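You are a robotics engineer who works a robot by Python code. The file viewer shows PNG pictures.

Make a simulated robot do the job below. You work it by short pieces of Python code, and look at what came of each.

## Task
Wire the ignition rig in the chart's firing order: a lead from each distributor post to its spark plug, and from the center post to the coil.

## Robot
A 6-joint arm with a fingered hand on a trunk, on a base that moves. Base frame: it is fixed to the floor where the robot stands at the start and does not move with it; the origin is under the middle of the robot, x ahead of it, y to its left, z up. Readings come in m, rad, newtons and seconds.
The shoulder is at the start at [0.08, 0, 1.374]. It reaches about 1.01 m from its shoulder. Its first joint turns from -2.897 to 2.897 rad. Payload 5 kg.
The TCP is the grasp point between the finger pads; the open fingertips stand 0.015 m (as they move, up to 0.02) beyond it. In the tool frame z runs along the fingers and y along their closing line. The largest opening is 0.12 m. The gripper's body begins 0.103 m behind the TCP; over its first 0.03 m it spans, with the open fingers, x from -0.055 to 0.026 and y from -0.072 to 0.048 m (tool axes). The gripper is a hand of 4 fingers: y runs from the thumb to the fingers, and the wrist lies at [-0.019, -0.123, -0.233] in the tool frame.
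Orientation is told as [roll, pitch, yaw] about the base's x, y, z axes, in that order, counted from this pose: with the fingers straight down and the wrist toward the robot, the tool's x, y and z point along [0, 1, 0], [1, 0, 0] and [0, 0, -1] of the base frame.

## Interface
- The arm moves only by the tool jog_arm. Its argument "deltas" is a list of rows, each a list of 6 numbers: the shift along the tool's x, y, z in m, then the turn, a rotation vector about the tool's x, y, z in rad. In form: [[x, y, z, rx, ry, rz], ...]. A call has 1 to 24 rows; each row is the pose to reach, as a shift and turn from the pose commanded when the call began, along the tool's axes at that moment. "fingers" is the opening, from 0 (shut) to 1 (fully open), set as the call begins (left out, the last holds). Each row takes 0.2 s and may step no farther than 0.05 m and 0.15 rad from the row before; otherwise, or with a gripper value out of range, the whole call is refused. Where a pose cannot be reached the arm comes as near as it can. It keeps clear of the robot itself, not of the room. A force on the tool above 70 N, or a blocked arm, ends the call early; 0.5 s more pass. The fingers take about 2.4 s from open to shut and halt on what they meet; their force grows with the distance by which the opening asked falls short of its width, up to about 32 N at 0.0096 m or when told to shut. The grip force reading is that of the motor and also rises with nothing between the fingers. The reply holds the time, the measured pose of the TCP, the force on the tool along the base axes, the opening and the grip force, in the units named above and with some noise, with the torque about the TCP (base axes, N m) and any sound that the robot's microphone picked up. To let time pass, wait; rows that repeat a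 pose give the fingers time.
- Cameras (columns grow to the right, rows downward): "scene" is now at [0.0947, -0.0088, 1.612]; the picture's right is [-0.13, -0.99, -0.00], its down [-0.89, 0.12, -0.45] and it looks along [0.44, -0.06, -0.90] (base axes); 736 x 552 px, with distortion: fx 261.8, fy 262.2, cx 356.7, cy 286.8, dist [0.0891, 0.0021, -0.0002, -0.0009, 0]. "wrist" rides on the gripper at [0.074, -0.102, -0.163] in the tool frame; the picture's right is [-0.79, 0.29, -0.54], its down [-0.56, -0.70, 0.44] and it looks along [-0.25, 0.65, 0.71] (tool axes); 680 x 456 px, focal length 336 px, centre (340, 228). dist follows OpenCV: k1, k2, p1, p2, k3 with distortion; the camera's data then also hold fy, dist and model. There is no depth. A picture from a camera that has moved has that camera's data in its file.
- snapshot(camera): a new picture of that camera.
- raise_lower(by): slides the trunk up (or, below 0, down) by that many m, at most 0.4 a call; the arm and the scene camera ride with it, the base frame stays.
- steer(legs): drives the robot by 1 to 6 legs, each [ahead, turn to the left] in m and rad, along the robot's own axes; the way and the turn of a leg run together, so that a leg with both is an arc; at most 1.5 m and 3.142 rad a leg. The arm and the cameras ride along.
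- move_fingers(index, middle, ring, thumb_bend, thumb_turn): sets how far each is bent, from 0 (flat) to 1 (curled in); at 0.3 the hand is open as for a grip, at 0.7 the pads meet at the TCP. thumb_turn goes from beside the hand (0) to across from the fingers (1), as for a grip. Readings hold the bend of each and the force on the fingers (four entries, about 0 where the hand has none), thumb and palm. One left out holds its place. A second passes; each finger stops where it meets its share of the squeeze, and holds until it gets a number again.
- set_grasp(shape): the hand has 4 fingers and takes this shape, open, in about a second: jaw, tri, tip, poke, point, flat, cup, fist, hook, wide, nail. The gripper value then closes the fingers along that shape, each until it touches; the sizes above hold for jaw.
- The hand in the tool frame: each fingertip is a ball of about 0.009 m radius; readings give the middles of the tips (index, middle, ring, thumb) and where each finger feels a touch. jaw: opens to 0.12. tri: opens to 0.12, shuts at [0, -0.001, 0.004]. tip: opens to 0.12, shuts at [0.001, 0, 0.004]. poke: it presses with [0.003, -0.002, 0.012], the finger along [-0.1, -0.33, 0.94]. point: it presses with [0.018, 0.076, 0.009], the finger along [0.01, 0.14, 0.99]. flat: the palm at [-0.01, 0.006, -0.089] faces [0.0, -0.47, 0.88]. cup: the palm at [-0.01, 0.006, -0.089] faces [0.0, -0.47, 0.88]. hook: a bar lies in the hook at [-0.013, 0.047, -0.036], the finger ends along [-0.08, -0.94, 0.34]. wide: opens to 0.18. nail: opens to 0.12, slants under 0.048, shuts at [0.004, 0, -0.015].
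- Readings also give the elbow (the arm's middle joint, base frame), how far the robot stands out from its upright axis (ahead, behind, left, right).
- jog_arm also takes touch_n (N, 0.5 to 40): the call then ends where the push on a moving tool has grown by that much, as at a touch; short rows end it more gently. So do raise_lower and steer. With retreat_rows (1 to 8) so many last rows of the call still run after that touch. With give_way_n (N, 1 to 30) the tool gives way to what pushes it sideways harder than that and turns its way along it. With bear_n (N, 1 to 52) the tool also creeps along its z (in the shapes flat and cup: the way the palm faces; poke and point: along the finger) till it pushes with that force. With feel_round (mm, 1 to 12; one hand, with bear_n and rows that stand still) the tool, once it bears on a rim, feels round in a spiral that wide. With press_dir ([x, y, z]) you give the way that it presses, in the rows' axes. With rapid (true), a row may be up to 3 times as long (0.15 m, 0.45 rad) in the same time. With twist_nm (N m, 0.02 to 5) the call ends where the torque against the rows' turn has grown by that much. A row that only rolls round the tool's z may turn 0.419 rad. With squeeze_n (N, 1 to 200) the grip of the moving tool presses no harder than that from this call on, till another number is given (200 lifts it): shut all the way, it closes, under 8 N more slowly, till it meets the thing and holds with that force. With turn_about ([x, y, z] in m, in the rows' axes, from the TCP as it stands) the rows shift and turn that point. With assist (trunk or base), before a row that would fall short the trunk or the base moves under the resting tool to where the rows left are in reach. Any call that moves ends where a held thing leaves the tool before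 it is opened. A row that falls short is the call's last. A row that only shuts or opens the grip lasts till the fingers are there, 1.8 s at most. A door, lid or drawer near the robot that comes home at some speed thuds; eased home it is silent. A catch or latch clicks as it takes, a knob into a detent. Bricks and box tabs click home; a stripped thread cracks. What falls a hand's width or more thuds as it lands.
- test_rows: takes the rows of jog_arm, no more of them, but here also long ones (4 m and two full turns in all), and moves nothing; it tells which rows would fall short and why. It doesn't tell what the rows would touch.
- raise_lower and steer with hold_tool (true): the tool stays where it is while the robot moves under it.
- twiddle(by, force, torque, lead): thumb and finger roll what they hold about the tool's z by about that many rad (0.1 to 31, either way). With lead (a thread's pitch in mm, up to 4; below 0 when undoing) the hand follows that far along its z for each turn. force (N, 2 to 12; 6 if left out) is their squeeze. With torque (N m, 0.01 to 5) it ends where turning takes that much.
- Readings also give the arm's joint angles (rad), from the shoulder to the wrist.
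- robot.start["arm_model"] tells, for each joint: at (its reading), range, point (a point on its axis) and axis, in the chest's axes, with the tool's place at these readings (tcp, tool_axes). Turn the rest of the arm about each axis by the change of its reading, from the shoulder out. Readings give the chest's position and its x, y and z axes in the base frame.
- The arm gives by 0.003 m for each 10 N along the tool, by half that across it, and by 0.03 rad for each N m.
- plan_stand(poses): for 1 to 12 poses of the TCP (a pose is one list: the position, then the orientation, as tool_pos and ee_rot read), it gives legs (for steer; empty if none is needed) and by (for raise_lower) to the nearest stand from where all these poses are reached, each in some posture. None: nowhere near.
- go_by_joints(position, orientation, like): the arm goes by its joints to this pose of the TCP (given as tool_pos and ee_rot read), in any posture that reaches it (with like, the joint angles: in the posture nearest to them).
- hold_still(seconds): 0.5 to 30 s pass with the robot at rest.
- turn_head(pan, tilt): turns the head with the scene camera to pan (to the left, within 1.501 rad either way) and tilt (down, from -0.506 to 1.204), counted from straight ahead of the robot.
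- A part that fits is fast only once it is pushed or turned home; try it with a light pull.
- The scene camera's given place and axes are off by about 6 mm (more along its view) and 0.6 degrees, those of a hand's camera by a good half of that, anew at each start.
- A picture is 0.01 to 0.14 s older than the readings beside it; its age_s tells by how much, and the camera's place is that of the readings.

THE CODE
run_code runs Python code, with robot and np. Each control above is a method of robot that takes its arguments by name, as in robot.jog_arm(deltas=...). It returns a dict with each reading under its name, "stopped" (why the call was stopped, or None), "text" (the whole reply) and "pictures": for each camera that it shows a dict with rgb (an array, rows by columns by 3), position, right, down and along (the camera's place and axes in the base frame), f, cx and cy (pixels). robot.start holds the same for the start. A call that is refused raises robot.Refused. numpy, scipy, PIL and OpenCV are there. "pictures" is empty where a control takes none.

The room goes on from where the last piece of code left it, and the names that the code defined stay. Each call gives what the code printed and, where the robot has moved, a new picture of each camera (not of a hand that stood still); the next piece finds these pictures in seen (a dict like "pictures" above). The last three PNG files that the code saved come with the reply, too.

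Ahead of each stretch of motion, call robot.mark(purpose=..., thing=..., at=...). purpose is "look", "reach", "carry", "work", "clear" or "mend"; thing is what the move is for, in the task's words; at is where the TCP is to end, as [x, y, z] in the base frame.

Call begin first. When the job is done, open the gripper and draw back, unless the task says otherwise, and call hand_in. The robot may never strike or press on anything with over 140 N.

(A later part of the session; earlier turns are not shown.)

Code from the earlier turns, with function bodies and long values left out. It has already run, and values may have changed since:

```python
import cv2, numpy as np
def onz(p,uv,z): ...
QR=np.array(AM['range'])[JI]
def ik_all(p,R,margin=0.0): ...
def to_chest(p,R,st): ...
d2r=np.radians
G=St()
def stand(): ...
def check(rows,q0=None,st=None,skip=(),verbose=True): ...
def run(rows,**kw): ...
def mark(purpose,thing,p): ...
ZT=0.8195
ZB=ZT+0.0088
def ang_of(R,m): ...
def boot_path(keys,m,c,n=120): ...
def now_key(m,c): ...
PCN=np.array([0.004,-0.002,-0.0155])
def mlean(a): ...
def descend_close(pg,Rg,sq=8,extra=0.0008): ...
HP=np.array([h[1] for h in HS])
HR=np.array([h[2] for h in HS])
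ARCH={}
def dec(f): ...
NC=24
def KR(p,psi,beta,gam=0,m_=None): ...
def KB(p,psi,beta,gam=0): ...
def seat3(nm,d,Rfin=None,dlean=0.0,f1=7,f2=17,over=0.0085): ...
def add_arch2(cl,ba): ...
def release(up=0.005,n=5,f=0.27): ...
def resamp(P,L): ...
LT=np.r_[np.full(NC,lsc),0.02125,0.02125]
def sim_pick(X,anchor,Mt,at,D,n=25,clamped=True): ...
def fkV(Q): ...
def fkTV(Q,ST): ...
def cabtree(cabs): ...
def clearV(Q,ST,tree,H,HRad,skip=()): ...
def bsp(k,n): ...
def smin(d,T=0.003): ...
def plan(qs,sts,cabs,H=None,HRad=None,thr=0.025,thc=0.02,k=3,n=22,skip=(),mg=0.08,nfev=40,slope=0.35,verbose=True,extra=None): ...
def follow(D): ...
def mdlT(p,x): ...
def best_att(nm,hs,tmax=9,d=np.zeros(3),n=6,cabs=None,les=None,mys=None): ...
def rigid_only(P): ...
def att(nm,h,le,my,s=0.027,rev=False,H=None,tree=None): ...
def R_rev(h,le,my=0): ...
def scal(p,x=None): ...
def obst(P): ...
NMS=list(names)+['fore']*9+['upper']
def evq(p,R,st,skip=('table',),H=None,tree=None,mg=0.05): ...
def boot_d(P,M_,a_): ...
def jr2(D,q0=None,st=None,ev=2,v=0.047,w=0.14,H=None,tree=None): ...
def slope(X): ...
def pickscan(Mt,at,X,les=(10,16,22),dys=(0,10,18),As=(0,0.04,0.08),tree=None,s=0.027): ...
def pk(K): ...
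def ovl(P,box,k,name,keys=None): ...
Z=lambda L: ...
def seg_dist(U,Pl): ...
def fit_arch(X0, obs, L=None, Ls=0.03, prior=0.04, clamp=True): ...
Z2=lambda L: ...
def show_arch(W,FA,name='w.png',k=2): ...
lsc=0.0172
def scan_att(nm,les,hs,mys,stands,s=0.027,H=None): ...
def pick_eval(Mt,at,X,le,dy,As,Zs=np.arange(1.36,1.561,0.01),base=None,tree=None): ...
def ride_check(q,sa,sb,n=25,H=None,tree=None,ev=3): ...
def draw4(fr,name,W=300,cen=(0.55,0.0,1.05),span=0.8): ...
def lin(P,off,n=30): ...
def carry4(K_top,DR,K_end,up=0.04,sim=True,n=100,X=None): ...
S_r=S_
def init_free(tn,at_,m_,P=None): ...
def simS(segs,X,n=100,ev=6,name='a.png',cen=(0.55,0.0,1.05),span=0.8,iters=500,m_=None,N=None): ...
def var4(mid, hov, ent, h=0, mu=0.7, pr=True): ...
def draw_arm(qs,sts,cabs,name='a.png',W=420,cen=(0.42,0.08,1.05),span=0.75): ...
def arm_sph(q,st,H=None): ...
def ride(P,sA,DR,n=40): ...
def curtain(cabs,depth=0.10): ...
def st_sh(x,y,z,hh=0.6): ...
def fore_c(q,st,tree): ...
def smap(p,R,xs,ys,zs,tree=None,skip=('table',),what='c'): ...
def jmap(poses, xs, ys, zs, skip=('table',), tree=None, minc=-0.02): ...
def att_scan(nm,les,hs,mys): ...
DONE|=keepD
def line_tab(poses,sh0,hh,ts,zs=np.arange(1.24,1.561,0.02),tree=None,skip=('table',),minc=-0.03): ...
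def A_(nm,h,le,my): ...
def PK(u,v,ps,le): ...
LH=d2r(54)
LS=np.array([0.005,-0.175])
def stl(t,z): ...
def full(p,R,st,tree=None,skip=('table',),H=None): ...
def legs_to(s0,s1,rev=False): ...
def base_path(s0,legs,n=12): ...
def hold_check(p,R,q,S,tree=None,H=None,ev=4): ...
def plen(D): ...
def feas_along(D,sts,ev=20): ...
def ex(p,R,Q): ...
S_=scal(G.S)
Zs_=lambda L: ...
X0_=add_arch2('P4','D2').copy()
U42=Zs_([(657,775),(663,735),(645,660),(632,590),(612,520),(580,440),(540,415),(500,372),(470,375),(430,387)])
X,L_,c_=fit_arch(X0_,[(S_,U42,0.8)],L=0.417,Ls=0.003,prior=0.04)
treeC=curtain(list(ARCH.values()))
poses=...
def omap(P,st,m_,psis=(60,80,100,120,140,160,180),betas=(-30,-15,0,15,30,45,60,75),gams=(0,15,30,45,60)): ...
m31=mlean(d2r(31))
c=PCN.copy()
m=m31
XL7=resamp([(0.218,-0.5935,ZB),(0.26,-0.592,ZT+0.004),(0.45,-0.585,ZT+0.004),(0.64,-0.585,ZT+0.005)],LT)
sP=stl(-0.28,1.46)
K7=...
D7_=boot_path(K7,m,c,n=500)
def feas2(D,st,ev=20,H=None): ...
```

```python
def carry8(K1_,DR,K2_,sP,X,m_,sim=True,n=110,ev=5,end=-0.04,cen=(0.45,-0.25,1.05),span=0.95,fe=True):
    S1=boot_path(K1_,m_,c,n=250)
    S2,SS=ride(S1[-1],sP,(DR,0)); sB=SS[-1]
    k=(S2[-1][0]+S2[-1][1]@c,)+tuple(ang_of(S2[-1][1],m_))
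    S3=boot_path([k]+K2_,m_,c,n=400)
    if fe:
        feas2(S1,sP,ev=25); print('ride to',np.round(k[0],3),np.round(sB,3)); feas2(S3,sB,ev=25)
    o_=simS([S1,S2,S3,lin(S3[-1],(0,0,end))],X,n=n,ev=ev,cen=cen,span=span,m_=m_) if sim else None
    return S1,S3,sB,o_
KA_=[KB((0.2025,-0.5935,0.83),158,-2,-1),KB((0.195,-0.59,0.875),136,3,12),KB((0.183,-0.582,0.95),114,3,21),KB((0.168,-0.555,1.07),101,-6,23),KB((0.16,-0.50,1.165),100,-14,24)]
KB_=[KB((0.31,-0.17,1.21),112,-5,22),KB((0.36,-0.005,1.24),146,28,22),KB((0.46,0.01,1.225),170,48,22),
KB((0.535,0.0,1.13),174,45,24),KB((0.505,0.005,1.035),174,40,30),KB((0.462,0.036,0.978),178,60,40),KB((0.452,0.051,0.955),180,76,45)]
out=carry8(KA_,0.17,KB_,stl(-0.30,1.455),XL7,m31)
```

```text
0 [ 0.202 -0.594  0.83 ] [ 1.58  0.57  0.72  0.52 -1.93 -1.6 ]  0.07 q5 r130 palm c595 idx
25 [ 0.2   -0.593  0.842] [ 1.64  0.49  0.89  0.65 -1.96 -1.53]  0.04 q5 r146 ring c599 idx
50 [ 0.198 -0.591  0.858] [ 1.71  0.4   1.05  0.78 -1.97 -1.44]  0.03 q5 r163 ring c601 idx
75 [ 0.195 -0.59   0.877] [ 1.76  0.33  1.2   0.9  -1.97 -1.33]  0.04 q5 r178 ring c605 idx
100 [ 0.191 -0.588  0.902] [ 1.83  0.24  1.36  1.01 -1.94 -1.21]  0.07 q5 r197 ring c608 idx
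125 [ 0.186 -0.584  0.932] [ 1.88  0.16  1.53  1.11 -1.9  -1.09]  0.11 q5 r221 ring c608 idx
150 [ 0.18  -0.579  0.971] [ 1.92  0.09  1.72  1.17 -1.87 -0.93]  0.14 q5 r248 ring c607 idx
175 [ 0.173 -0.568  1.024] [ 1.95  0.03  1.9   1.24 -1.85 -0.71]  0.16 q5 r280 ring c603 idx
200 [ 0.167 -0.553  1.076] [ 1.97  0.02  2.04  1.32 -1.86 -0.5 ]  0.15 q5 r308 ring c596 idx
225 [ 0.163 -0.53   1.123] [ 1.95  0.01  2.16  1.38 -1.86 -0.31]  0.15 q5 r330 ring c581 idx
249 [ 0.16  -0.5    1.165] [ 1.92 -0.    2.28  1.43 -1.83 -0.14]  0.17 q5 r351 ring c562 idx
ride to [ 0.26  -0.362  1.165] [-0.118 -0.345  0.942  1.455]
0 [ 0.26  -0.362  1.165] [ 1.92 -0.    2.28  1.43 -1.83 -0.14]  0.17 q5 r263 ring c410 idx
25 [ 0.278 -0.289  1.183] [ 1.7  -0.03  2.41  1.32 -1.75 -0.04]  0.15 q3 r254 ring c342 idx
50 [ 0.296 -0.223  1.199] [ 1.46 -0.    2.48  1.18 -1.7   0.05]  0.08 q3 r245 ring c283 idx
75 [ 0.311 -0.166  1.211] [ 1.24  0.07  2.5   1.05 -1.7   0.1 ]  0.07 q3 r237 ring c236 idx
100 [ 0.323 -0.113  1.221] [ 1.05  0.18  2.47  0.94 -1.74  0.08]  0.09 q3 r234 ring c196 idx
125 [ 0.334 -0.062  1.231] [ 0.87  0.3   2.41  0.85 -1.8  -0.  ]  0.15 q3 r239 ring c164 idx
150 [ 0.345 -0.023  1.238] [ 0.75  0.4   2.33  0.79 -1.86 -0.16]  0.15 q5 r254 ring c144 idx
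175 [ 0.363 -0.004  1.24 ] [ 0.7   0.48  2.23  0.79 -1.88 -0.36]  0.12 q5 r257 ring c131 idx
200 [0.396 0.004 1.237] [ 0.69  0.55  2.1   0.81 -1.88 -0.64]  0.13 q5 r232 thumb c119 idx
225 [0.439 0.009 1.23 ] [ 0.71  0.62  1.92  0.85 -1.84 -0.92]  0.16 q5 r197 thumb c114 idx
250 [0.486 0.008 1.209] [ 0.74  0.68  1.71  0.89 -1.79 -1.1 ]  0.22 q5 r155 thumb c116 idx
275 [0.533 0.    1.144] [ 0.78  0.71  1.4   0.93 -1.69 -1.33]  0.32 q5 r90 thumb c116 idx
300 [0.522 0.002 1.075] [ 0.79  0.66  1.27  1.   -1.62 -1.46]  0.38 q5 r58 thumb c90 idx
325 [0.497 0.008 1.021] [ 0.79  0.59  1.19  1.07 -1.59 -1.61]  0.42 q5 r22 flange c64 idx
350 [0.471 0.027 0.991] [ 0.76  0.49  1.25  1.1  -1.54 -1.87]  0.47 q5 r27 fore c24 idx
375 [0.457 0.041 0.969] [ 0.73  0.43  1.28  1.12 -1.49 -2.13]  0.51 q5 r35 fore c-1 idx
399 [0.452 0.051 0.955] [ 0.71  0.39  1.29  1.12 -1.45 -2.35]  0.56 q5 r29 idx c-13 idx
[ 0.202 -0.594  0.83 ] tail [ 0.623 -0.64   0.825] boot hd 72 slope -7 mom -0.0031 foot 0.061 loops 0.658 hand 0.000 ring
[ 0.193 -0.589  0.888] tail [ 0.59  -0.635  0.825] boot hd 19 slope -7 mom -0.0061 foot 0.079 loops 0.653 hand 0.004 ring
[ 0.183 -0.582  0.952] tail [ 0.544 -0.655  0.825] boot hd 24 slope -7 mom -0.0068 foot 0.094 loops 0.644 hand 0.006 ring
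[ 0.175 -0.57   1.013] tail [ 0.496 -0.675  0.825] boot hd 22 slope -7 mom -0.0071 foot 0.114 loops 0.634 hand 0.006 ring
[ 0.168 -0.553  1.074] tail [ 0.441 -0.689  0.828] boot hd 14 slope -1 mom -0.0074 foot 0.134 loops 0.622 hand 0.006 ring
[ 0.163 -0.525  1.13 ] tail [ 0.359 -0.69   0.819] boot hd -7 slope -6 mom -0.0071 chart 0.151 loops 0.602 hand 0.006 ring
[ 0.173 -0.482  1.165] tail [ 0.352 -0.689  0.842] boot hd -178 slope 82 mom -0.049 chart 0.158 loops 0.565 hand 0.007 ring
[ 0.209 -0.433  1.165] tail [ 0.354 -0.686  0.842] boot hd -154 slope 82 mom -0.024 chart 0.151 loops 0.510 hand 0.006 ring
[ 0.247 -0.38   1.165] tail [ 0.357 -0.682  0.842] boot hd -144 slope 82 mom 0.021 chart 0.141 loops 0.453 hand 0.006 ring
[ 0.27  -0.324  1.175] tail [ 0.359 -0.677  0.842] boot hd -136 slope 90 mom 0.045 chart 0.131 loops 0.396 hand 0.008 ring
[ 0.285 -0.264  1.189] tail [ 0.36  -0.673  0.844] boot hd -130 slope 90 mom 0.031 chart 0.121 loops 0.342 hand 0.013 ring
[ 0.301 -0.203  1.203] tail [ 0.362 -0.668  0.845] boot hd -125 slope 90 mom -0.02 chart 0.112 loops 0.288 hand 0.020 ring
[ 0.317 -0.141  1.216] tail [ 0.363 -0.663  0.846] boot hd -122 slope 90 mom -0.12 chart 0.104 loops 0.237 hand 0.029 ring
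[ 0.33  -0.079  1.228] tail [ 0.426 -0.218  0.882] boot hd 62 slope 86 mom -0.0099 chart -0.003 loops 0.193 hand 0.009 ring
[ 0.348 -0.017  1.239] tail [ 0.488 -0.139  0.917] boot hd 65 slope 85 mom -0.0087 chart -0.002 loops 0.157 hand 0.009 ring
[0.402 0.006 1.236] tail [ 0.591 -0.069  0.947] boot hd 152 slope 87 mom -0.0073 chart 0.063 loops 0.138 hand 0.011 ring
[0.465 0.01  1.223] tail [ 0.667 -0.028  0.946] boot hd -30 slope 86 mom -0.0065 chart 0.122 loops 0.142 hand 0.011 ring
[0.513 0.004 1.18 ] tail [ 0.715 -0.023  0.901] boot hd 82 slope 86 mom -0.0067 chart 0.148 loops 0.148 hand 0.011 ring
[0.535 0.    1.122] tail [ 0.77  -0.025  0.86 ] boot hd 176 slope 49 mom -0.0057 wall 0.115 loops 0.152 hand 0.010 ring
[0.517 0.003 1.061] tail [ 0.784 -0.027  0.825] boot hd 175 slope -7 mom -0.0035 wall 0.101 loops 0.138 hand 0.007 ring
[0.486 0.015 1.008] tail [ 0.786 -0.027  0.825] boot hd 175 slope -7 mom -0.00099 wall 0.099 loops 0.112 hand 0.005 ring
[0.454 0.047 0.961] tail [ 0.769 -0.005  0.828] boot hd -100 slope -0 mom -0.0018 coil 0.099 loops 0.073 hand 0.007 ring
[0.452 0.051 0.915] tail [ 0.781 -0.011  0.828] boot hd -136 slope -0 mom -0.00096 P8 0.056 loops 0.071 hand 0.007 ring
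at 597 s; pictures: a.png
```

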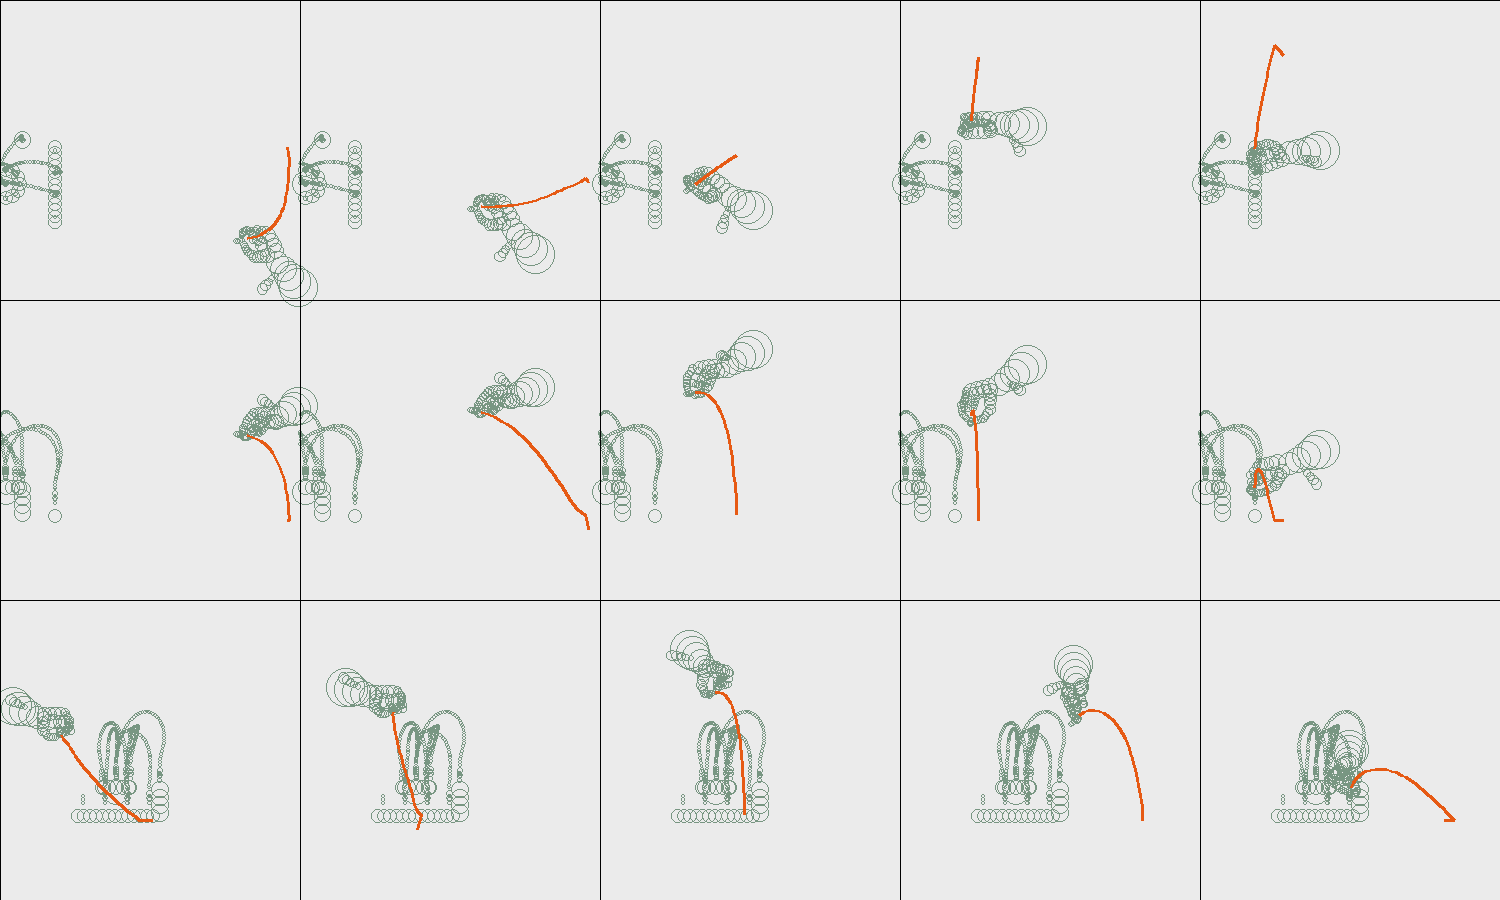

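```python
NL=np.r_[np.full(NC,220*lsc),[14,20,12]]; NL[:2]=0
def carry8(K1_,DR,K2_,sP,X,m_,sim=True,n=110,ev=4,end=-0.04,cen=(0.45,-0.25,1.05),span=0.95,fe=True,mb=None):
    S1=boot_path(K1_,m_,c,n=250)
    S2,SS=ride(S1[-1],sP,(DR,0)); sB=SS[-1]
    k=(S2[-1][0]+S2[-1][1]@c,)+tuple(ang_of(S2[-1][1],m_))
    S3=boot_path([k]+K2_,m_,c,n=400)
    if fe:
        feas2(S1,sP,ev=40); print('ride to',np.round(k[0],3),np.round(sB,3)); feas2(S3,sB,ev=33)
    o_=simS([S1,S2,S3,lin(S3[-1],(0,0,end))],X,n=n,ev=ev,cen=cen,span=span,m_=m_ if mb is None else mb,N=NL) if sim else None
    return S1,S3,sB,o_
def mvec(le,my): return np.array([np.cos(d2r(le))*np.cos(d2r(my)),np.sin(d2r(my)),np.sin(d2r(le))*np.cos(d2r(my))])
KA_=[KB((0.2025,-0.5935,0.83),158,-2,-1),KB((0.197,-0.575,0.875),136,3,12),KB((0.195,-0.53,0.955),115,1,21),KB((0.19,-0.47,1.07),103,-10,23),KB((0.18,-0.42,1.175),100,-18,24)]
KB_=[KB((0.315,-0.11,1.225),100,-8,20),KB((0.345,0.06,1.25),118,15,20),KB((0.44,0.075,1.245),152,42,22),KB((0.545,0.055,1.17),172,48,24),
KB((0.545,0.045,1.115),170,48,26),KB((0.495,0.025,1.04),166,50,34),KB((0.46,0.04,0.98),170,64,48),KB((0.452,0.051,0.955),175,78,50)]
out=carry8(KA_,0.17,KB_,stl(-0.31,1.455),XL7,m31,mb=mvec(29,-6))
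```

```text
0 [ 0.202 -0.594  0.83 ] [ 1.56  0.57  0.72  0.53 -1.93 -1.58]  0.08 q5 r130 palm c595 idx
40 [ 0.199 -0.586  0.851] [ 1.66  0.42  1.02  0.74 -1.96 -1.44]  0.05 q5 r155 ring c595 idx
80 [ 0.197 -0.571  0.883] [ 1.73  0.27  1.29  0.94 -1.93 -1.26]  0.08 q5 r175 ring c587 idx
120 [ 0.196 -0.541  0.935] [ 1.78  0.1   1.61  1.12 -1.84 -1.01]  0.17 q5 r204 ring c565 idx
160 [ 0.193 -0.505  1.002] [ 1.77 -0.03  1.9   1.21 -1.74 -0.72]  0.19 q2 r241 ring c535 idx
200 [ 0.189 -0.465  1.081] [ 1.73 -0.1   2.15  1.27 -1.68 -0.39]  0.12 q2 r283 ring c506 idx
240 [ 0.182 -0.428  1.158] [ 1.68 -0.12  2.35  1.31 -1.64 -0.1 ]  0.10 q2 r326 ring c488 idx
249 [ 0.18  -0.42   1.175] [ 1.67 -0.11  2.39  1.31 -1.64 -0.03]  0.11 q2 r336 ring c485 idx
ride to [ 0.28  -0.282  1.175] [-0.124 -0.353  0.942  1.455]
0 [ 0.28  -0.282  1.175] [ 1.67 -0.11  2.39  1.31 -1.64 -0.03]  0.11 q2 r249 ring c334 idx
33 [ 0.298 -0.198  1.203] [ 1.34 -0.09  2.54  1.04 -1.55  0.19]  0.02 q3 r248 ring c265 idx
66 [ 0.315 -0.112  1.225] [ 0.94  0.02  2.61  0.64 -1.55  0.38] -0.05 q3 r246 ring c202 idx
99 [ 0.329 -0.005  1.242] [ 0.56  0.24  2.52  0.32 -1.69  0.39]  0.05 q3 r259 ring c146 idx
132 [0.346 0.061 1.25 ] [ 0.42  0.43  2.34  0.27 -1.77  0.17]  0.23 q3 r236 thumb c127 idx
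165 [0.372 0.069 1.249] [ 0.44  0.52  2.21  0.34 -1.79 -0.1 ]  0.21 q5 r234 thumb c118 thumb
198 [0.407 0.074 1.247] [ 0.48  0.59  2.06  0.45 -1.76 -0.41]  0.24 q5 r236 idx c108 thumb
231 [0.457 0.074 1.241] [ 0.56  0.68  1.84  0.62 -1.71 -0.73]  0.30 q5 r224 idx c110 thumb
264 [0.541 0.058 1.183] [ 0.67  0.79  1.37  0.85 -1.6  -1.25]  0.41 q5 r157 thumb c99 idx
297 [0.541 0.041 1.099] [ 0.71  0.68  1.3   0.9  -1.49 -1.42]  0.52 q5 r96 thumb c83 idx
330 [0.489 0.025 1.03 ] [ 0.74  0.48  1.4   1.02 -1.43 -1.61]  0.58 q5 r60 flange c38 idx
363 [0.462 0.038 0.984] [ 0.73  0.43  1.29  1.16 -1.44 -2.05]  0.57 q5 r42 fore c5 idx
396 [0.452 0.05  0.957] [ 0.7   0.4   1.27  1.14 -1.42 -2.36]  0.59 q5 r30 idx c-14 idx
399 [0.452 0.051 0.955] [ 0.7   0.4   1.27  1.14 -1.41 -2.39]  0.59 q5 r27 idx c-12 idx
[ 0.202 -0.594  0.83 ] tail [ 0.629 -0.584  0.825] boot hd -1 slope -7 mom -0.0014 foot 0.04 loops 0.649 hand 0.000 ring
[ 0.197 -0.575  0.874] tail [ 0.607 -0.591  0.825] boot hd 12 slope -7 mom -0.0058 foot 0.045 loops 0.639 hand 0.004 ring
[ 0.196 -0.551  0.919] tail [ 0.585 -0.601  0.825] boot hd 19 slope -7 mom -0.0064 foot 0.045 loops 0.612 hand 0.005 ring
[ 0.195 -0.524  0.965] tail [ 0.559 -0.61   0.825] boot hd 18 slope -7 mom -0.0068 foot 0.052 loops 0.584 hand 0.006 ring
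[ 0.193 -0.5    1.012] tail [ 0.527 -0.617  0.825] boot hd 13 slope -7 mom -0.0071 foot 0.062 loops 0.560 hand 0.006 ring
[ 0.191 -0.476  1.058] tail [ 0.489 -0.62   0.828] boot hd 6 slope -2 mom -0.0073 foot 0.07 loops 0.539 hand 0.007 ring
[ 0.187 -0.452  1.106] tail [ 0.437 -0.618  0.828] boot hd -2 slope -0 mom -0.0075 chart 0.069 loops 0.522 hand 0.007 ring
[ 0.183 -0.431  1.152] tail [ 0.369 -0.603  0.828] boot hd -12 slope -0 mom -0.0074 chart 0.067 loops 0.510 hand 0.007 ring
[ 0.198 -0.395  1.175] tail [ 0.323 -0.585  0.828] boot hd -21 slope 0 mom -0.0077 chart 0.076 loops 0.478 hand 0.007 ring
[ 0.229 -0.353  1.175] tail [ 0.328 -0.562  0.829] boot hd -49 slope 1 mom -0.0074 chart 0.077 loops 0.431 hand 0.007 ring
[ 0.259 -0.311  1.175] tail [ 0.331 -0.531  0.829] boot hd -71 slope 1 mom -0.0072 chart 0.075 loops 0.386 hand 0.006 ring
[ 0.283 -0.267  1.181] tail [ 0.334 -0.49   0.833] boot hd -84 slope 6 mom -0.0073 chart 0.077 loops 0.341 hand 0.006 ring
[ 0.294 -0.219  1.197] tail [ 0.337 -0.426  0.843] boot hd -89 slope 20 mom -0.0076 chart 0.078 loops 0.301 hand 0.007 ring
[ 0.304 -0.167  1.212] tail [ 0.343 -0.363  0.855] boot hd -93 slope 40 mom -0.0083 chart 0.074 loops 0.260 hand 0.007 ring
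[ 0.314 -0.115  1.224] tail [ 0.35  -0.296  0.866] boot hd -96 slope 62 mom -0.009 chart 0.067 loops 0.222 hand 0.008 ring
[ 0.322 -0.063  1.233] tail [ 0.367 -0.211  0.871] boot hd 95 slope 86 mom -0.0093 chart 0.048 loops 0.189 hand 0.009 ring
[ 0.329 -0.008  1.241] tail [ 0.39  -0.159  0.888] boot hd 62 slope 86 mom -0.01 chart 0.029 loops 0.161 hand 0.010 ring
[0.337 0.044 1.248] tail [ 0.419 -0.108  0.907] boot hd 45 slope 85 mom -0.0095 chart 0.02 loops 0.118 hand 0.010 ring
[0.376 0.07  1.249] tail [ 0.516 -0.061  0.938] boot hd 90 slope 85 mom -0.0088 chart 0.065 loops 0.126 hand 0.011 ring
[0.426 0.075 1.246] tail [ 0.611 -0.01   0.956] boot hd -8 slope 86 mom -0.0077 chart 0.125 loops 0.128 hand 0.012 ring
[0.479 0.071 1.231] tail [0.677 0.027 0.949] boot hd 63 slope 86 mom -0.0072 board 0.176 loops 0.135 hand 0.012 ring
[0.522 0.064 1.204] tail [0.724 0.047 0.925] boot hd -141 slope 87 mom -0.0073 wall 0.161 loops 0.133 hand 0.012 ring
[0.545 0.053 1.159] tail [0.751 0.058 0.883] boot hd -86 slope 86 mom -0.0067 wall 0.134 loops 0.129 hand 0.012 ring
[0.544 0.043 1.107] tail [0.787 0.048 0.856] boot hd 166 slope 40 mom -0.0055 wall 0.098 loops 0.124 hand 0.011 ring
[0.515 0.03  1.064] tail [0.775 0.018 0.828] boot hd 117 slope 0 mom -0.0049 wall 0.11 loops 0.123 hand 0.010 ring
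[0.484 0.027 1.022] tail [0.782 0.023 0.828] boot hd 137 slope -0 mom -0.0035 wall 0.103 loops 0.106 hand 0.009 ring
[0.459 0.041 0.976] tail [0.775 0.018 0.828] boot hd 123 slope -0 mom -0.0028 K 0.105 loops 0.078 hand 0.009 ring
[0.452 0.051 0.927] tail [0.769 0.019 0.828] boot hd 132 slope -0 mom -0.00098 P8 0.068 loops 0.070 hand 0.008 ring
[0.452 0.051 0.915] tail [0.776 0.034 0.828] boot hd 176 slope -0 mom -0.00099 P8 0.056 loops 0.070 hand 0.008 ring
at 597 s; pictures: a.png
```

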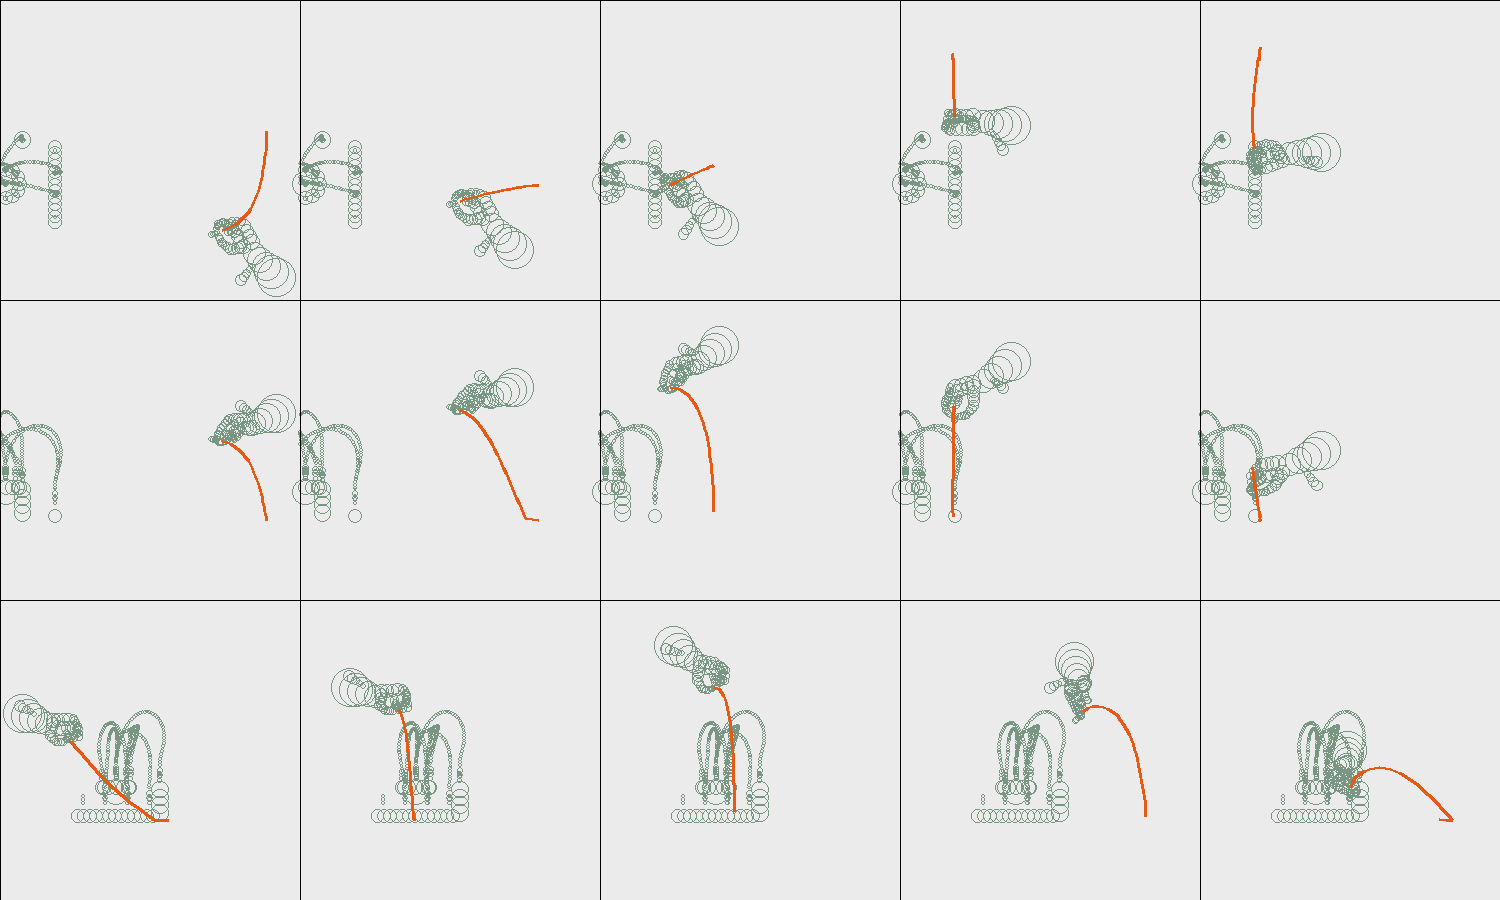

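```python
KA_=[KB((0.2025,-0.5935,0.83),158,-2,-1),KB((0.197,-0.575,0.875),136,3,12),KB((0.195,-0.53,0.955),115,1,21),KB((0.192,-0.47,1.07),103,-10,23),KB((0.198,-0.39,1.175),100,-16,22),KB((0.225,-0.22,1.22),100,-8,18),KB((0.245,-0.05,1.245),108,8,18)]
KB_=[KB((0.43,0.095,1.25),142,38,20),KB((0.545,0.065,1.215),166,48,22),KB((0.60,0.04,1.155),171,48,24),
KB((0.553,0.028,1.10),170,50,28),KB((0.495,0.022,1.04),168,54,35),KB((0.46,0.038,0.982),170,66,48),KB((0.452,0.051,0.955),175,78,50)]
out=carry8(KA_,0.17,KB_,stl(-0.31,1.455),XL7,m31,mb=mvec(29,-6),n=130)
```

```text
0 [ 0.202 -0.594  0.83 ] [ 1.56  0.57  0.72  0.53 -1.93 -1.58]  0.08 q5 r130 palm c595 idx
40 [ 0.197 -0.576  0.872] [ 1.71  0.32  1.21  0.88 -1.95 -1.32]  0.06 q5 r169 ring c590 idx
80 [ 0.195 -0.529  0.958] [ 1.78  0.04  1.72  1.16 -1.8  -0.91]  0.21 q5 r217 ring c554 idx
120 [ 0.192 -0.46   1.086] [ 1.72 -0.1   2.16  1.27 -1.67 -0.36]  0.12 q2 r283 ring c502 idx
160 [ 0.201 -0.366  1.186] [ 1.44 -0.09  2.47  1.13 -1.56  0.09]  0.10 q3 r323 ring c432 idx
200 [ 0.225 -0.224  1.219] [ 0.84  0.06  2.57  0.56 -1.55  0.44] -0.00 q3 r321 ring c312 idx
240 [ 0.242 -0.082  1.242] [ 0.39  0.33  2.4   0.14 -1.68  0.44]  0.17 q3 r319 idx c212 idx
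249 [ 0.245 -0.05   1.245] [ 0.31  0.4   2.33  0.08 -1.7   0.4 ]  0.24 q3 r306 idx c192 idx
ride to [0.345 0.088 1.245] [-0.124 -0.353  0.942  1.455]
0 [0.345 0.088 1.245] [ 0.31  0.4   2.33  0.08 -1.7   0.4 ]  0.24 q3 r220 thumb c116 thumb
33 [0.355 0.092 1.248] [ 0.32  0.48  2.26  0.12 -1.77  0.2 ]  0.24 q5 r222 thumb c119 thumb
66 [0.376 0.094 1.249] [ 0.36  0.54  2.17  0.19 -1.78 -0.02]  0.23 q5 r225 thumb c114 thumb
99 [0.404 0.095 1.25 ] [ 0.4   0.6   2.06  0.29 -1.76 -0.24]  0.25 q5 r231 thumb c108 thumb
132 [0.437 0.095 1.25 ] [ 0.46  0.66  1.94  0.41 -1.72 -0.47]  0.29 q5 r231 idx c109 idx
165 [0.489 0.083 1.238] [ 0.55  0.73  1.73  0.59 -1.66 -0.79]  0.35 q5 r218 idx c106 idx
198 [0.545 0.065 1.215] [ 0.64  0.81  1.45  0.75 -1.6  -1.1 ]  0.41 q5 r183 thumb c116 idx
231 [0.597 0.044 1.167] [ 0.71  0.9   1.1   0.86 -1.51 -1.39]  0.50 q5 r137 thumb c131 idx
264 [0.568 0.03  1.115] [ 0.73  0.76  1.2   0.91 -1.49 -1.47]  0.51 q5 r89 thumb c106 idx
297 [0.516 0.023 1.063] [ 0.74  0.57  1.38  0.97 -1.47 -1.56]  0.54 q5 r69 flange c63 idx
330 [0.48  0.025 1.018] [ 0.74  0.45  1.39  1.07 -1.44 -1.79]  0.57 q5 r60 flange c26 idx
363 [0.46  0.038 0.982] [ 0.73  0.42  1.31  1.15 -1.43 -2.11]  0.57 q5 r47 fore c2 idx
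396 [0.452 0.05  0.957] [ 0.7   0.4   1.27  1.14 -1.42 -2.37]  0.59 q5 r29 idx c-14 idx
399 [0.452 0.051 0.955] [ 0.7   0.4   1.27  1.14 -1.41 -2.39]  0.59 q5 r27 idx c-12 idx
[ 0.202 -0.594  0.83 ] tail [ 0.629 -0.584  0.825] boot hd -1 slope -7 mom -0.0014 foot 0.04 loops 0.649 hand 0.000 ring
[ 0.197 -0.578  0.869] tail [ 0.609 -0.59   0.825] boot hd 10 slope -7 mom -0.0056 foot 0.045 loops 0.641 hand 0.004 ring
[ 0.196 -0.555  0.911] tail [ 0.589 -0.6    0.825] boot hd 19 slope -7 mom -0.0063 foot 0.045 loops 0.617 hand 0.005 ring
[ 0.195 -0.531  0.952] tail [ 0.566 -0.607  0.825] boot hd 19 slope -7 mom -0.0067 foot 0.049 loops 0.591 hand 0.006 ring
[ 0.194 -0.51   0.994] tail [ 0.54  -0.614  0.825] boot hd 16 slope -7 mom -0.007 foot 0.058 loops 0.570 hand 0.006 ring
[ 0.192 -0.488  1.038] tail [ 0.507 -0.62   0.826] boot hd 10 slope -7 mom -0.0071 foot 0.067 loops 0.549 hand 0.007 ring
[ 0.192 -0.466  1.076] tail [ 0.473 -0.621  0.828] boot hd 3 slope -0 mom -0.0072 chart 0.07 loops 0.531 hand 0.007 ring
[ 0.193 -0.44   1.119] tail [ 0.423 -0.616  0.828] boot hd -5 slope -0 mom -0.0075 chart 0.068 loops 0.511 hand 0.007 ring
[ 0.196 -0.414  1.155] tail [ 0.368 -0.597  0.828] boot hd -17 slope 0 mom -0.0078 chart 0.064 loops 0.492 hand 0.007 ring
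[ 0.2   -0.375  1.182] tail [ 0.316 -0.561  0.833] boot hd -32 slope 6 mom -0.008 chart 0.075 loops 0.461 hand 0.007 ring
[ 0.207 -0.329  1.197] tail [ 0.293 -0.522  0.844] boot hd -50 slope 22 mom -0.0082 chart 0.097 loops 0.422 hand 0.007 ring
[ 0.215 -0.282  1.208] tail [ 0.28  -0.475  0.854] boot hd -67 slope 37 mom -0.0085 chart 0.122 loops 0.381 hand 0.008 ring
[ 0.222 -0.238  1.217] tail [ 0.274 -0.427  0.862] boot hd -78 slope 51 mom -0.0088 chart 0.136 loops 0.344 hand 0.008 ring
[ 0.229 -0.189  1.226] tail [ 0.272 -0.364  0.869] boot hd -83 slope 72 mom -0.0091 chart 0.142 loops 0.305 hand 0.008 ring
[ 0.235 -0.143  1.233] tail [ 0.283 -0.294  0.873] boot hd 109 slope 86 mom -0.01 chart 0.132 loops 0.271 hand 0.009 ring
[ 0.241 -0.093  1.24 ] tail [ 0.298 -0.246  0.888] boot hd -17 slope 86 mom -0.0099 chart 0.117 loops 0.237 hand 0.010 ring
[ 0.248 -0.046  1.245] tail [ 0.317 -0.201  0.9  ] boot hd 82 slope 86 mom -0.01 chart 0.102 loops 0.208 hand 0.010 ring
[ 0.276 -0.008  1.245] tail [ 0.345 -0.163  0.899] boot hd 97 slope 86 mom -0.01 chart 0.076 loops 0.175 hand 0.010 ring
[0.304 0.031 1.245] tail [ 0.373 -0.124  0.9  ] boot hd 98 slope 86 mom -0.01 chart 0.05 loops 0.131 hand 0.010 ring
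[0.332 0.07  1.245] tail [ 0.401 -0.085  0.899] boot hd 79 slope 86 mom -0.01 chart 0.047 loops 0.092 hand 0.010 ring
[0.356 0.092 1.248] tail [ 0.453 -0.061  0.92 ] boot hd 60 slope 84 mom -0.0091 chart 0.063 loops 0.089 hand 0.011 ring
[0.401 0.095 1.25 ] tail [ 0.552 -0.031  0.946] boot hd 76 slope 86 mom -0.0087 board 0.082 loops 0.125 hand 0.011 ring
[0.449 0.093 1.248] tail [0.63  0.003 0.958] boot hd 5 slope 86 mom -0.0077 board 0.141 loops 0.131 hand 0.012 ring
[0.494 0.081 1.236] tail [0.692 0.027 0.954] boot hd 31 slope 85 mom -0.0069 chart 0.185 loops 0.133 hand 0.012 ring
[0.536 0.068 1.22 ] tail [0.739 0.043 0.942] boot hd 78 slope 86 mom -0.0069 wall 0.145 loops 0.144 hand 0.012 ring
[0.574 0.054 1.194] tail [0.778 0.047 0.917] boot hd 79 slope 86 mom -0.0066 wall 0.107 loops 0.159 hand 0.012 ring
[0.6   0.04  1.156] tail [0.805 0.043 0.88 ] boot hd 112 slope 87 mom -0.0068 wall 0.08 loops 0.170 hand 0.012 ring
[0.574 0.031 1.12 ] tail [0.815 0.035 0.869] boot hd 144 slope 73 mom -0.0054 wall 0.07 loops 0.151 hand 0.011 ring
[0.539 0.026 1.085] tail [0.784 0.008 0.842] boot hd 57 slope 18 mom -0.005 wall 0.079 loops 0.134 hand 0.011 ring
[0.505 0.022 1.051] tail [0.771 0.017 0.828] boot hd 35 slope 0 mom -0.0043 wall 0.079 loops 0.120 hand 0.010 ring
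[0.477 0.026 1.013] tail [0.772 0.016 0.828] boot hd 37 slope -0 mom -0.0032 wall 0.079 loops 0.098 hand 0.009 ring
[0.456 0.042 0.971] tail [0.767 0.024 0.828] boot hd 23 slope -0 mom -0.0023 wall 0.079 loops 0.075 hand 0.009 ring
[0.452 0.051 0.926] tail [0.77  0.058 0.828] boot hd -48 slope -0 mom -0.00052 P8 0.067 loops 0.070 hand 0.008 ring
[0.452 0.051 0.915] tail [0.778 0.063 0.828] boot hd -74 slope -0 mom -0.00088 P8 0.056 loops 0.070 hand 0.008 ring
at 597 s; pictures: a.png
```

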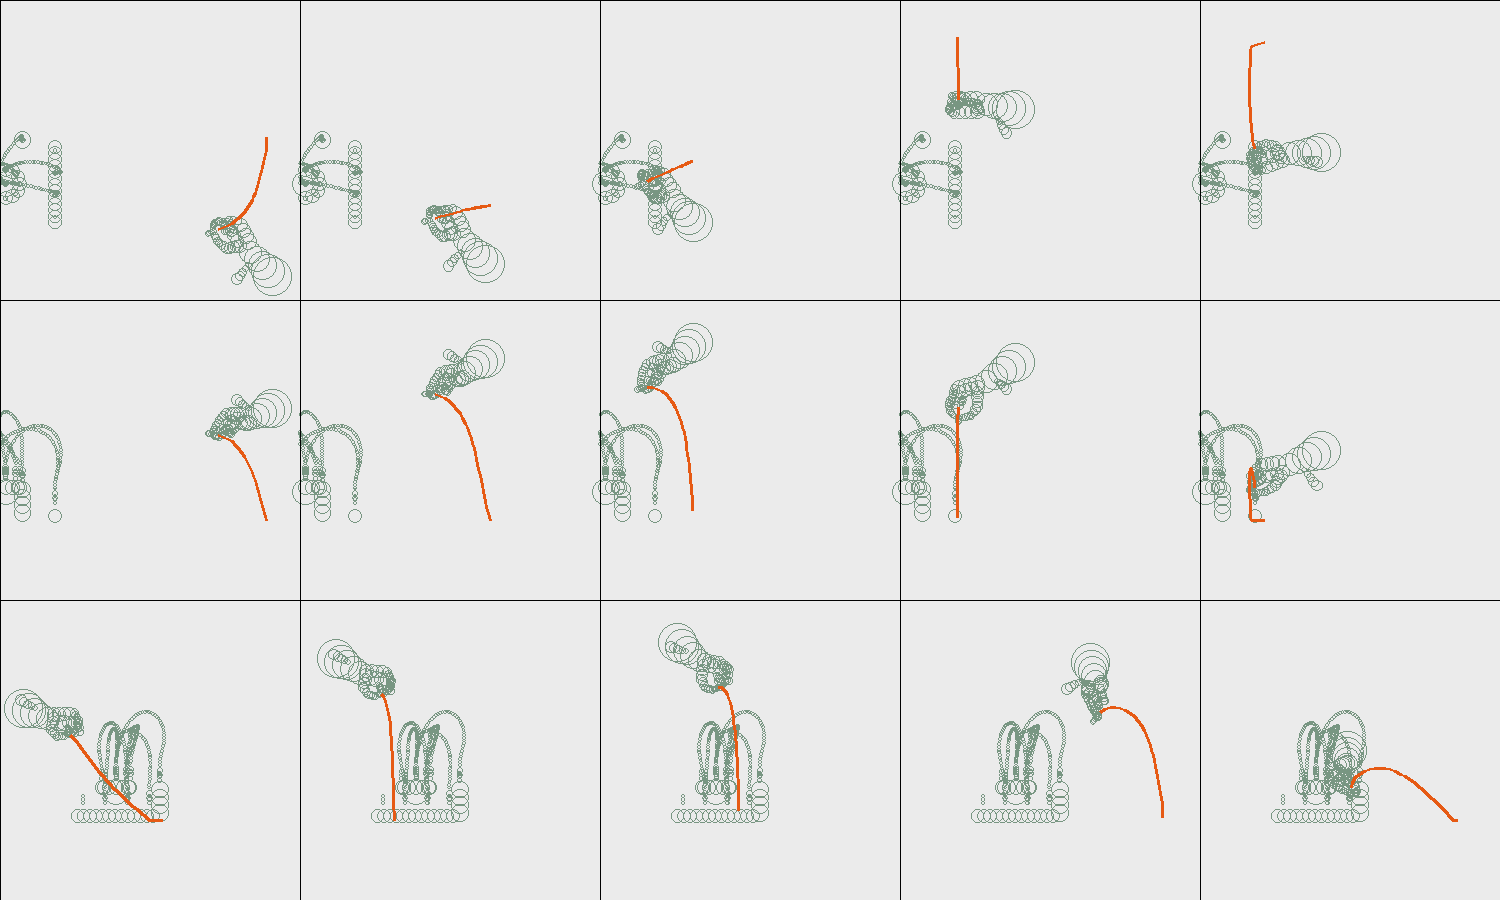

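```python
import time, inspect
print(G.p, stand(), DONE)
for f in [run, follow, check, plan, ride, ride_check, carry8, stl, release, descend_close, seat3, PK, boot_path, now_key, mark]:
    try:
        print(dec(f)); print('-----')
    except Exception as e:
        print(f, e)
print(KA_, KB_)
```

```text
p.linalg.norm((p-pb),axis=1)[[:,None]]*slope); tr=np.minimum(thr,(np.minimum((r0+da),(r1+db))-0.001)); tc=np.minimum(thc,(np.minimum((c0+da),(c1+db))-0.001)); if FALSE info goto 464; return [segs,Q,S,p,R,dr,dc]; L464:; o=[(np.sqrt(((np.maximum((tr-dr),0)**2).sum(1)+1e-10))*60),(np.sqrt(((np.maximum((tc-dc),0)**2).sum(1)+1e-10))*45)]; lim=np.minimum(mg,np.minimum(np.minimum((q0-QR[[:,0]]),(QR[[:,1]]-q0)),np.minimum((q1-QR[[:,0]]),(QR[[:,1]]-q1)))); o.append(((np.maximum(((QR[[:,0]]+lim)-Q),0)+np.maximum(((Q-QR[[:,1]])+lim),0)).ravel()*15)); o.append((np.maximum((min(0.4,q0[2],q1[2])-Q[[:,2]]),0)*10)); L1368:; sg=next(segs); pp=fkV(sg)#0; RR=#1; _=#2; w=Rot.from_matrix((RR[1:]@RR[:-1].transpose(0,2,1))).as_rotvec(); v=np.c_[[np.diff(pp,axis=0),(w/3.2),(np.diff(sg,axis=0)*0.08)]]; o.append((v.ravel()*5)); o.append((np.diff(v,axis=0).ravel()*18)); goto 1368; L1832:; if FALSE extra goto 1898; o.append(extra(p,R,Q)); L1898:; return np.concatenate(o)}; s=least_squares(res,x0,max_nfev=nfev,diff_step=None,x_scale=0.2,ftol=0.001); segs=res(s.x,True)#0; Q=#1; S=#2; p=#3; R=#4; dr=#5; dc=#6; nm=(((list(names)+(['boot']*(len(H)-len(names))))+(['fore']*9))+['upper']); if FALSE verbose goto 1840; if FALSE (verbose>1) goto 1512; goto 1514; L1512:; L1514:; L1564:; i=next((None(range)+[(len(Q)-1)])); print(i,p[i].round(3),Q[i].round(2),('rigid %.3f %s cab %.3f %s'%[dr[i].min(),nm[dr[i].argmin()],dc[i].min(),nm[dc[i].argmin()]])); goto 1564; L1836:; L1840:; out=[]; L1928:; sg=next(zip(build(s.x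,bsp((k+2),150)),sts))#0; st=#1; pp=fkTV(sg,st)#0; RR=#1; _=#2; out.append([list(zip(pp,RR)),sg]); goto 1928; L2052:; return out; j=HO
-----
(P,sA,DR,n) S3=[]; SS=[]; L56:; t=next(np.linspace(0,1,n)); x=arc_end((DR[0]*t),(DR[1]*t),sA)#0; y=#1; hh=#2; Q=Rz((hh-sA[2])); S3.append([(np.array([x,y,0])+(Q@(P[0]-[sA[0],sA[1],0]))),(Q@P[1])]); SS.append([x,y,hh,sA[3]]); goto 56; L328:; return [S3,SS]
-----
(q,sa,sb,n,H,tree,ev) S=np.linspace(sa,sb,n); Q=np.tile(q,[n,1]); if TRUE tree goto 132; L132:; if NOT_NONE H goto 150; goto 152; L150:; L152:; p=None(Q)#0; R=#1; dr=#2; dc=#3; L244:; i=next((list(range(0,(n-1),ev))+[(n-1)])); print(i,p[i].round(3),('r %.0f %s c %.0f %s'%[(dr[i].min()*1000.0),NMS[dr[i].argmin()],(dc[i].min()*1000.0),NMS[dc[i].argmin()]])); goto 244; L496:; print('min',dr.min().round(3),dc.min().round(3)); return None
-----
(K1_,DR,K2_,sP,X,m_,sim,n,ev,end,cen,span,fe,mb) S1=boot_path(K1_,m_,c,n=250); S2=ride(S1[-1],sP,[DR,0])#0; SS=#1; sB=SS[-1]; k=([(S2[-1][0]+(S2[-1][1]@c))]+tuple(ang_of(S2[-1][1],m_))); S3=boot_path(([k]+K2_),m_,c,n=400); if FALSE fe goto 396; feas2(S1,sP,ev=40); print('ride to',np.round(k[0],3),np.round(sB,3)); feas2(S3,sB,ev=33); L396:; if FALSE sim goto 492; if NOT_NONE mb goto 474; goto 476; L474:; L476:; goto 494; L492:; L494:; o_=None; return [S1,S3,sB,o_]
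-----
(t,z) return [(LS[0]+((t-0.08)*np.cos(LH))),(LS[1]+((t-0.08)*np.sin(LH))),LH,z]
-----
(up,n,f) R0_=G.R.copy(); p0=G.p.copy(); r=run(([[(p0+[0,0,(up*0.6)]),R0_]]+([[(p0+[0,0,up]),R0_]]*(n-1))),fingers=f); look(1); return r
-----
(pg,Rg,sq,extra) p0=G.p.copy(); top=(pg+(0, 0, 0.005)); h=max((p0[2]-top[2]),0.002); L238:; k=next(range(1,7)); yield [(top-[0,0,(0.0013*k)]),Rg]; goto 238; L272:; rows=(timed(dense([[(top+[0,0,min(0.014,(h*0.6))]),Rg],[top,Rg]]),v=0.005,w=0.04,ramp=0.8)+[]); r=run(rows,touch_n=2.5); tw=(G.p+(G.tips[[0,3]]@G.R.T)); print('tips over table',(tw[[:,2]]-ZT).round(4),r['finger forces']); if FALSE ((tw[[:,2]].mean()-ZT)>0.0145) goto 618; print('stopped high'); return False; L618:; r=run(([[(G.p-[0,0,extra]),G.R]]*5),fingers=0.0,squeeze_n=sq); print('ff',r['finger forces'],'tips over table',((G.p+(G.tips[[0,3]]@G.R.T))[[:,2]]-ZT).round(4)); return True; k=?
-----
(nm,d,Rfin,dlean,f1,f2,over) m_=G.bm.copy(); M=G.bM.copy(); s=G.ih[2]; if FALSE dlean goto 290; Q=rv(np.array([0,-d2r(dlean),0])); pc_=(M-(m_*s)); m_=(Q@m_); M=(pc_+(m_*s)); L290:; if NOT_NONE Rfin goto 356; Rfin=G.R.copy(); L356:; T=(POST[nm]+d); R0=G.R.copy(); p0=G.p.copy(); Mw0=(p0+(R0@M)); mw=(Rfin@m_); tilt=np.degrees(np.arccos(-mw[2])); ang=np.linalg.norm(logR((R0.T@Rfin))); print('mouth-post',(Mw0-T).round(4),('tilt %.1f turn %.1f'%[tilt,np.degrees(ang)])); mark('work',('lead onto '+NAME[nm]),((T-(Rfin@M))-(0, 0, 0.02))); M1=(T+(0, 0, 0.007)); n=max(2,int(np.ceil(max((np.linalg.norm((M1-Mw0))/0.005),(ang/0.05))))); rows=[]; L1112:; k=next(range(1,(n+1))); t=(k/n); tl=min(1,(t*1.35)); R=(R0@rv((logR((R0.T@Rfin))*tl))); Mw=np.r_[[(Mw0+((M1-Mw0)*tl))[:2],(Mw0[2]+((M1[2]-Mw0[2])*t))]]; rows.append([(Mw-(R@M)),R]); goto 1112; L1392:; if FALSE (tilt<10) goto 1422; goto 1428; L1422:; L1428:;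 dep=((0.006, 0.009, 0.012)+(0.006, 0.008, 0.01, 0.0115, 0.013)); p1=rows[-1][0]; L1486:; x=next(seat_rows(T,M1,mw,s,dep,d0=0.005,d1=dep[-1])); rows.append([(p1+x),Rfin]); goto 1486; L1540:; r=run(rows,touch_n=f1); got=((G.p+(G.R@(M-(m_*s))))-(T+[0,0,s])); print('pinch rel',got.round(4),'F',G.F.round(1)); if FALSE r['stopped'] goto 1820; if FALSE (got[2]>-0.007) goto 1820; return False; L1820:; p1=G.p.copy(); R1=G.R.copy(); if TRUE r['stopped'] goto 1972; goto 1982; L1972:; L1982:; rest=(dep[-1]--got[2]); if FALSE r['stopped'] goto 2048; STORE_SLICE; L2048:; L2120:; k=next(np.arange(0.002,(rest+over),0.0018)); yield [(p1-[0,0,k]),R1]; goto 2120; L2150:; r=run([],touch_n=f2); got=((G.p+(G.R@(M-(m_*s))))-(T+[0,0,s])); print('pinch rel',got.round(4),r.get('heard'),r['finger forces']); return ('snap' in str(r.get('heard'))); k=p1
-----
(u,v,ps,le) return KR([u,v,0.83],ps,0,-1.2,mlean(d2r(le)))
-----
(keys,m,c,n) L46:; k=next(keys); yield np.r_[[k[0],k[1:]]]; goto 46; L110:; K=np.array([],float); L250:; x=next(np.diff(K,axis=0)); yield max((np.linalg.norm(x[:3])/0.04),(np.linalg.norm(x[3:])/0.12),0.001); goto 250; L426:; d=np.r_[[0,np.cumsum([])]]; X=PchipInterpolator(d,K)(np.linspace(0,d[-1],n)); A=Atool(m); out=[]; L562:; x=next(X); R=(Rb_(*x[3:],**)@A.T); out.append([(x[:3]-(R@c)),R]); goto 562; L672:; return out; k=?
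-----
(m,c) return ([(G.p+(G.R@c))]+tuple(ang_of(G.R,m)))
-----
(purpose,thing,p) L66:; x=next(T2B(p)); yield round(float(x),3); goto 66; L118:; robot.mark(purpose=purpose,thing=thing,at=[]); return None; x=?
-----
[(array([ 0.2025, -0.5935,  0.83  ]), np.float64(2.7576202181510405), np.float64(-0.03490658503988659), np.float64(-0.017453292519943295)), (array([ 0.197, -0.575,  0.875]), np.float64(2.3736477827122884), np.float64(0.05235987755982989), np.float64(0.20943951023931956)), (array([ 0.195, -0.53 ,  0.955]), np.float64(2.007128639793479), np.float64(0.017453292519943295), np.float64(0.3665191429188092)), (array([ 0.192, -0.47 ,  1.07 ]), np.float64(1.7976891295541595), np.float64(-0.17453292519943295), np.float64(0.4014257279586958)), (array([ 0.198, -0.39 ,  1.175]), np.float64(1.7453292519943295), np.float64(-0.2792526803190927), np.float64(0.3839724354387525)), (array([ 0.225, -0.22 ,  1.22 ]), np.float64(1.7453292519943295), np.float64(-0.13962634015954636), np.float64(0.3141592653589793)), (array([ 0.245, -0.05 ,  1.245]), np.float64(1.8849555921538759), np.float64(0.13962634015954636), np.float64(0.3141592653589793))] [(array([0.43 , 0.095, 1.25 ]), np.float64(2.478367537831948), np.float64(0.6632251157578453), np.float64(0.3490658503988659)), (array([0.545, 0.065, 1.215]), np.float64(2.897246558310587), np.float64(0.8377580409572782), np.float64(0.3839724354387525)), (array([0.6  , 0.04 , 1.155]), np.float64(2.9845130209103035), np.float64(0.8377580409572782), np.float64(0.4188790204786391)), (array([0.553, 0.028, 1.1  ]), np.float64(2.9670597283903604), np.float64(0.8726646259971648), np.float64(0.4886921905584123)), (array([0.495, 0.022, 1.04 ]), np.float64(2.9321531433504737), np.float64(0.9424777960769379), np.float64(0.6108652381980153)), (array([0.46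 , 0.038, 0.982]), np.float64(2.9670597283903604), np.float64(1.1519173063162575), np.float64(0.8377580409572782)), (array([0.452, 0.051, 0.955]), np.float64(3.0543261909900767), np.float64(1.361356816555577), np.float64(0.8726646259971648))]
at 597 s; pictures: none, as the robot has not moved
```

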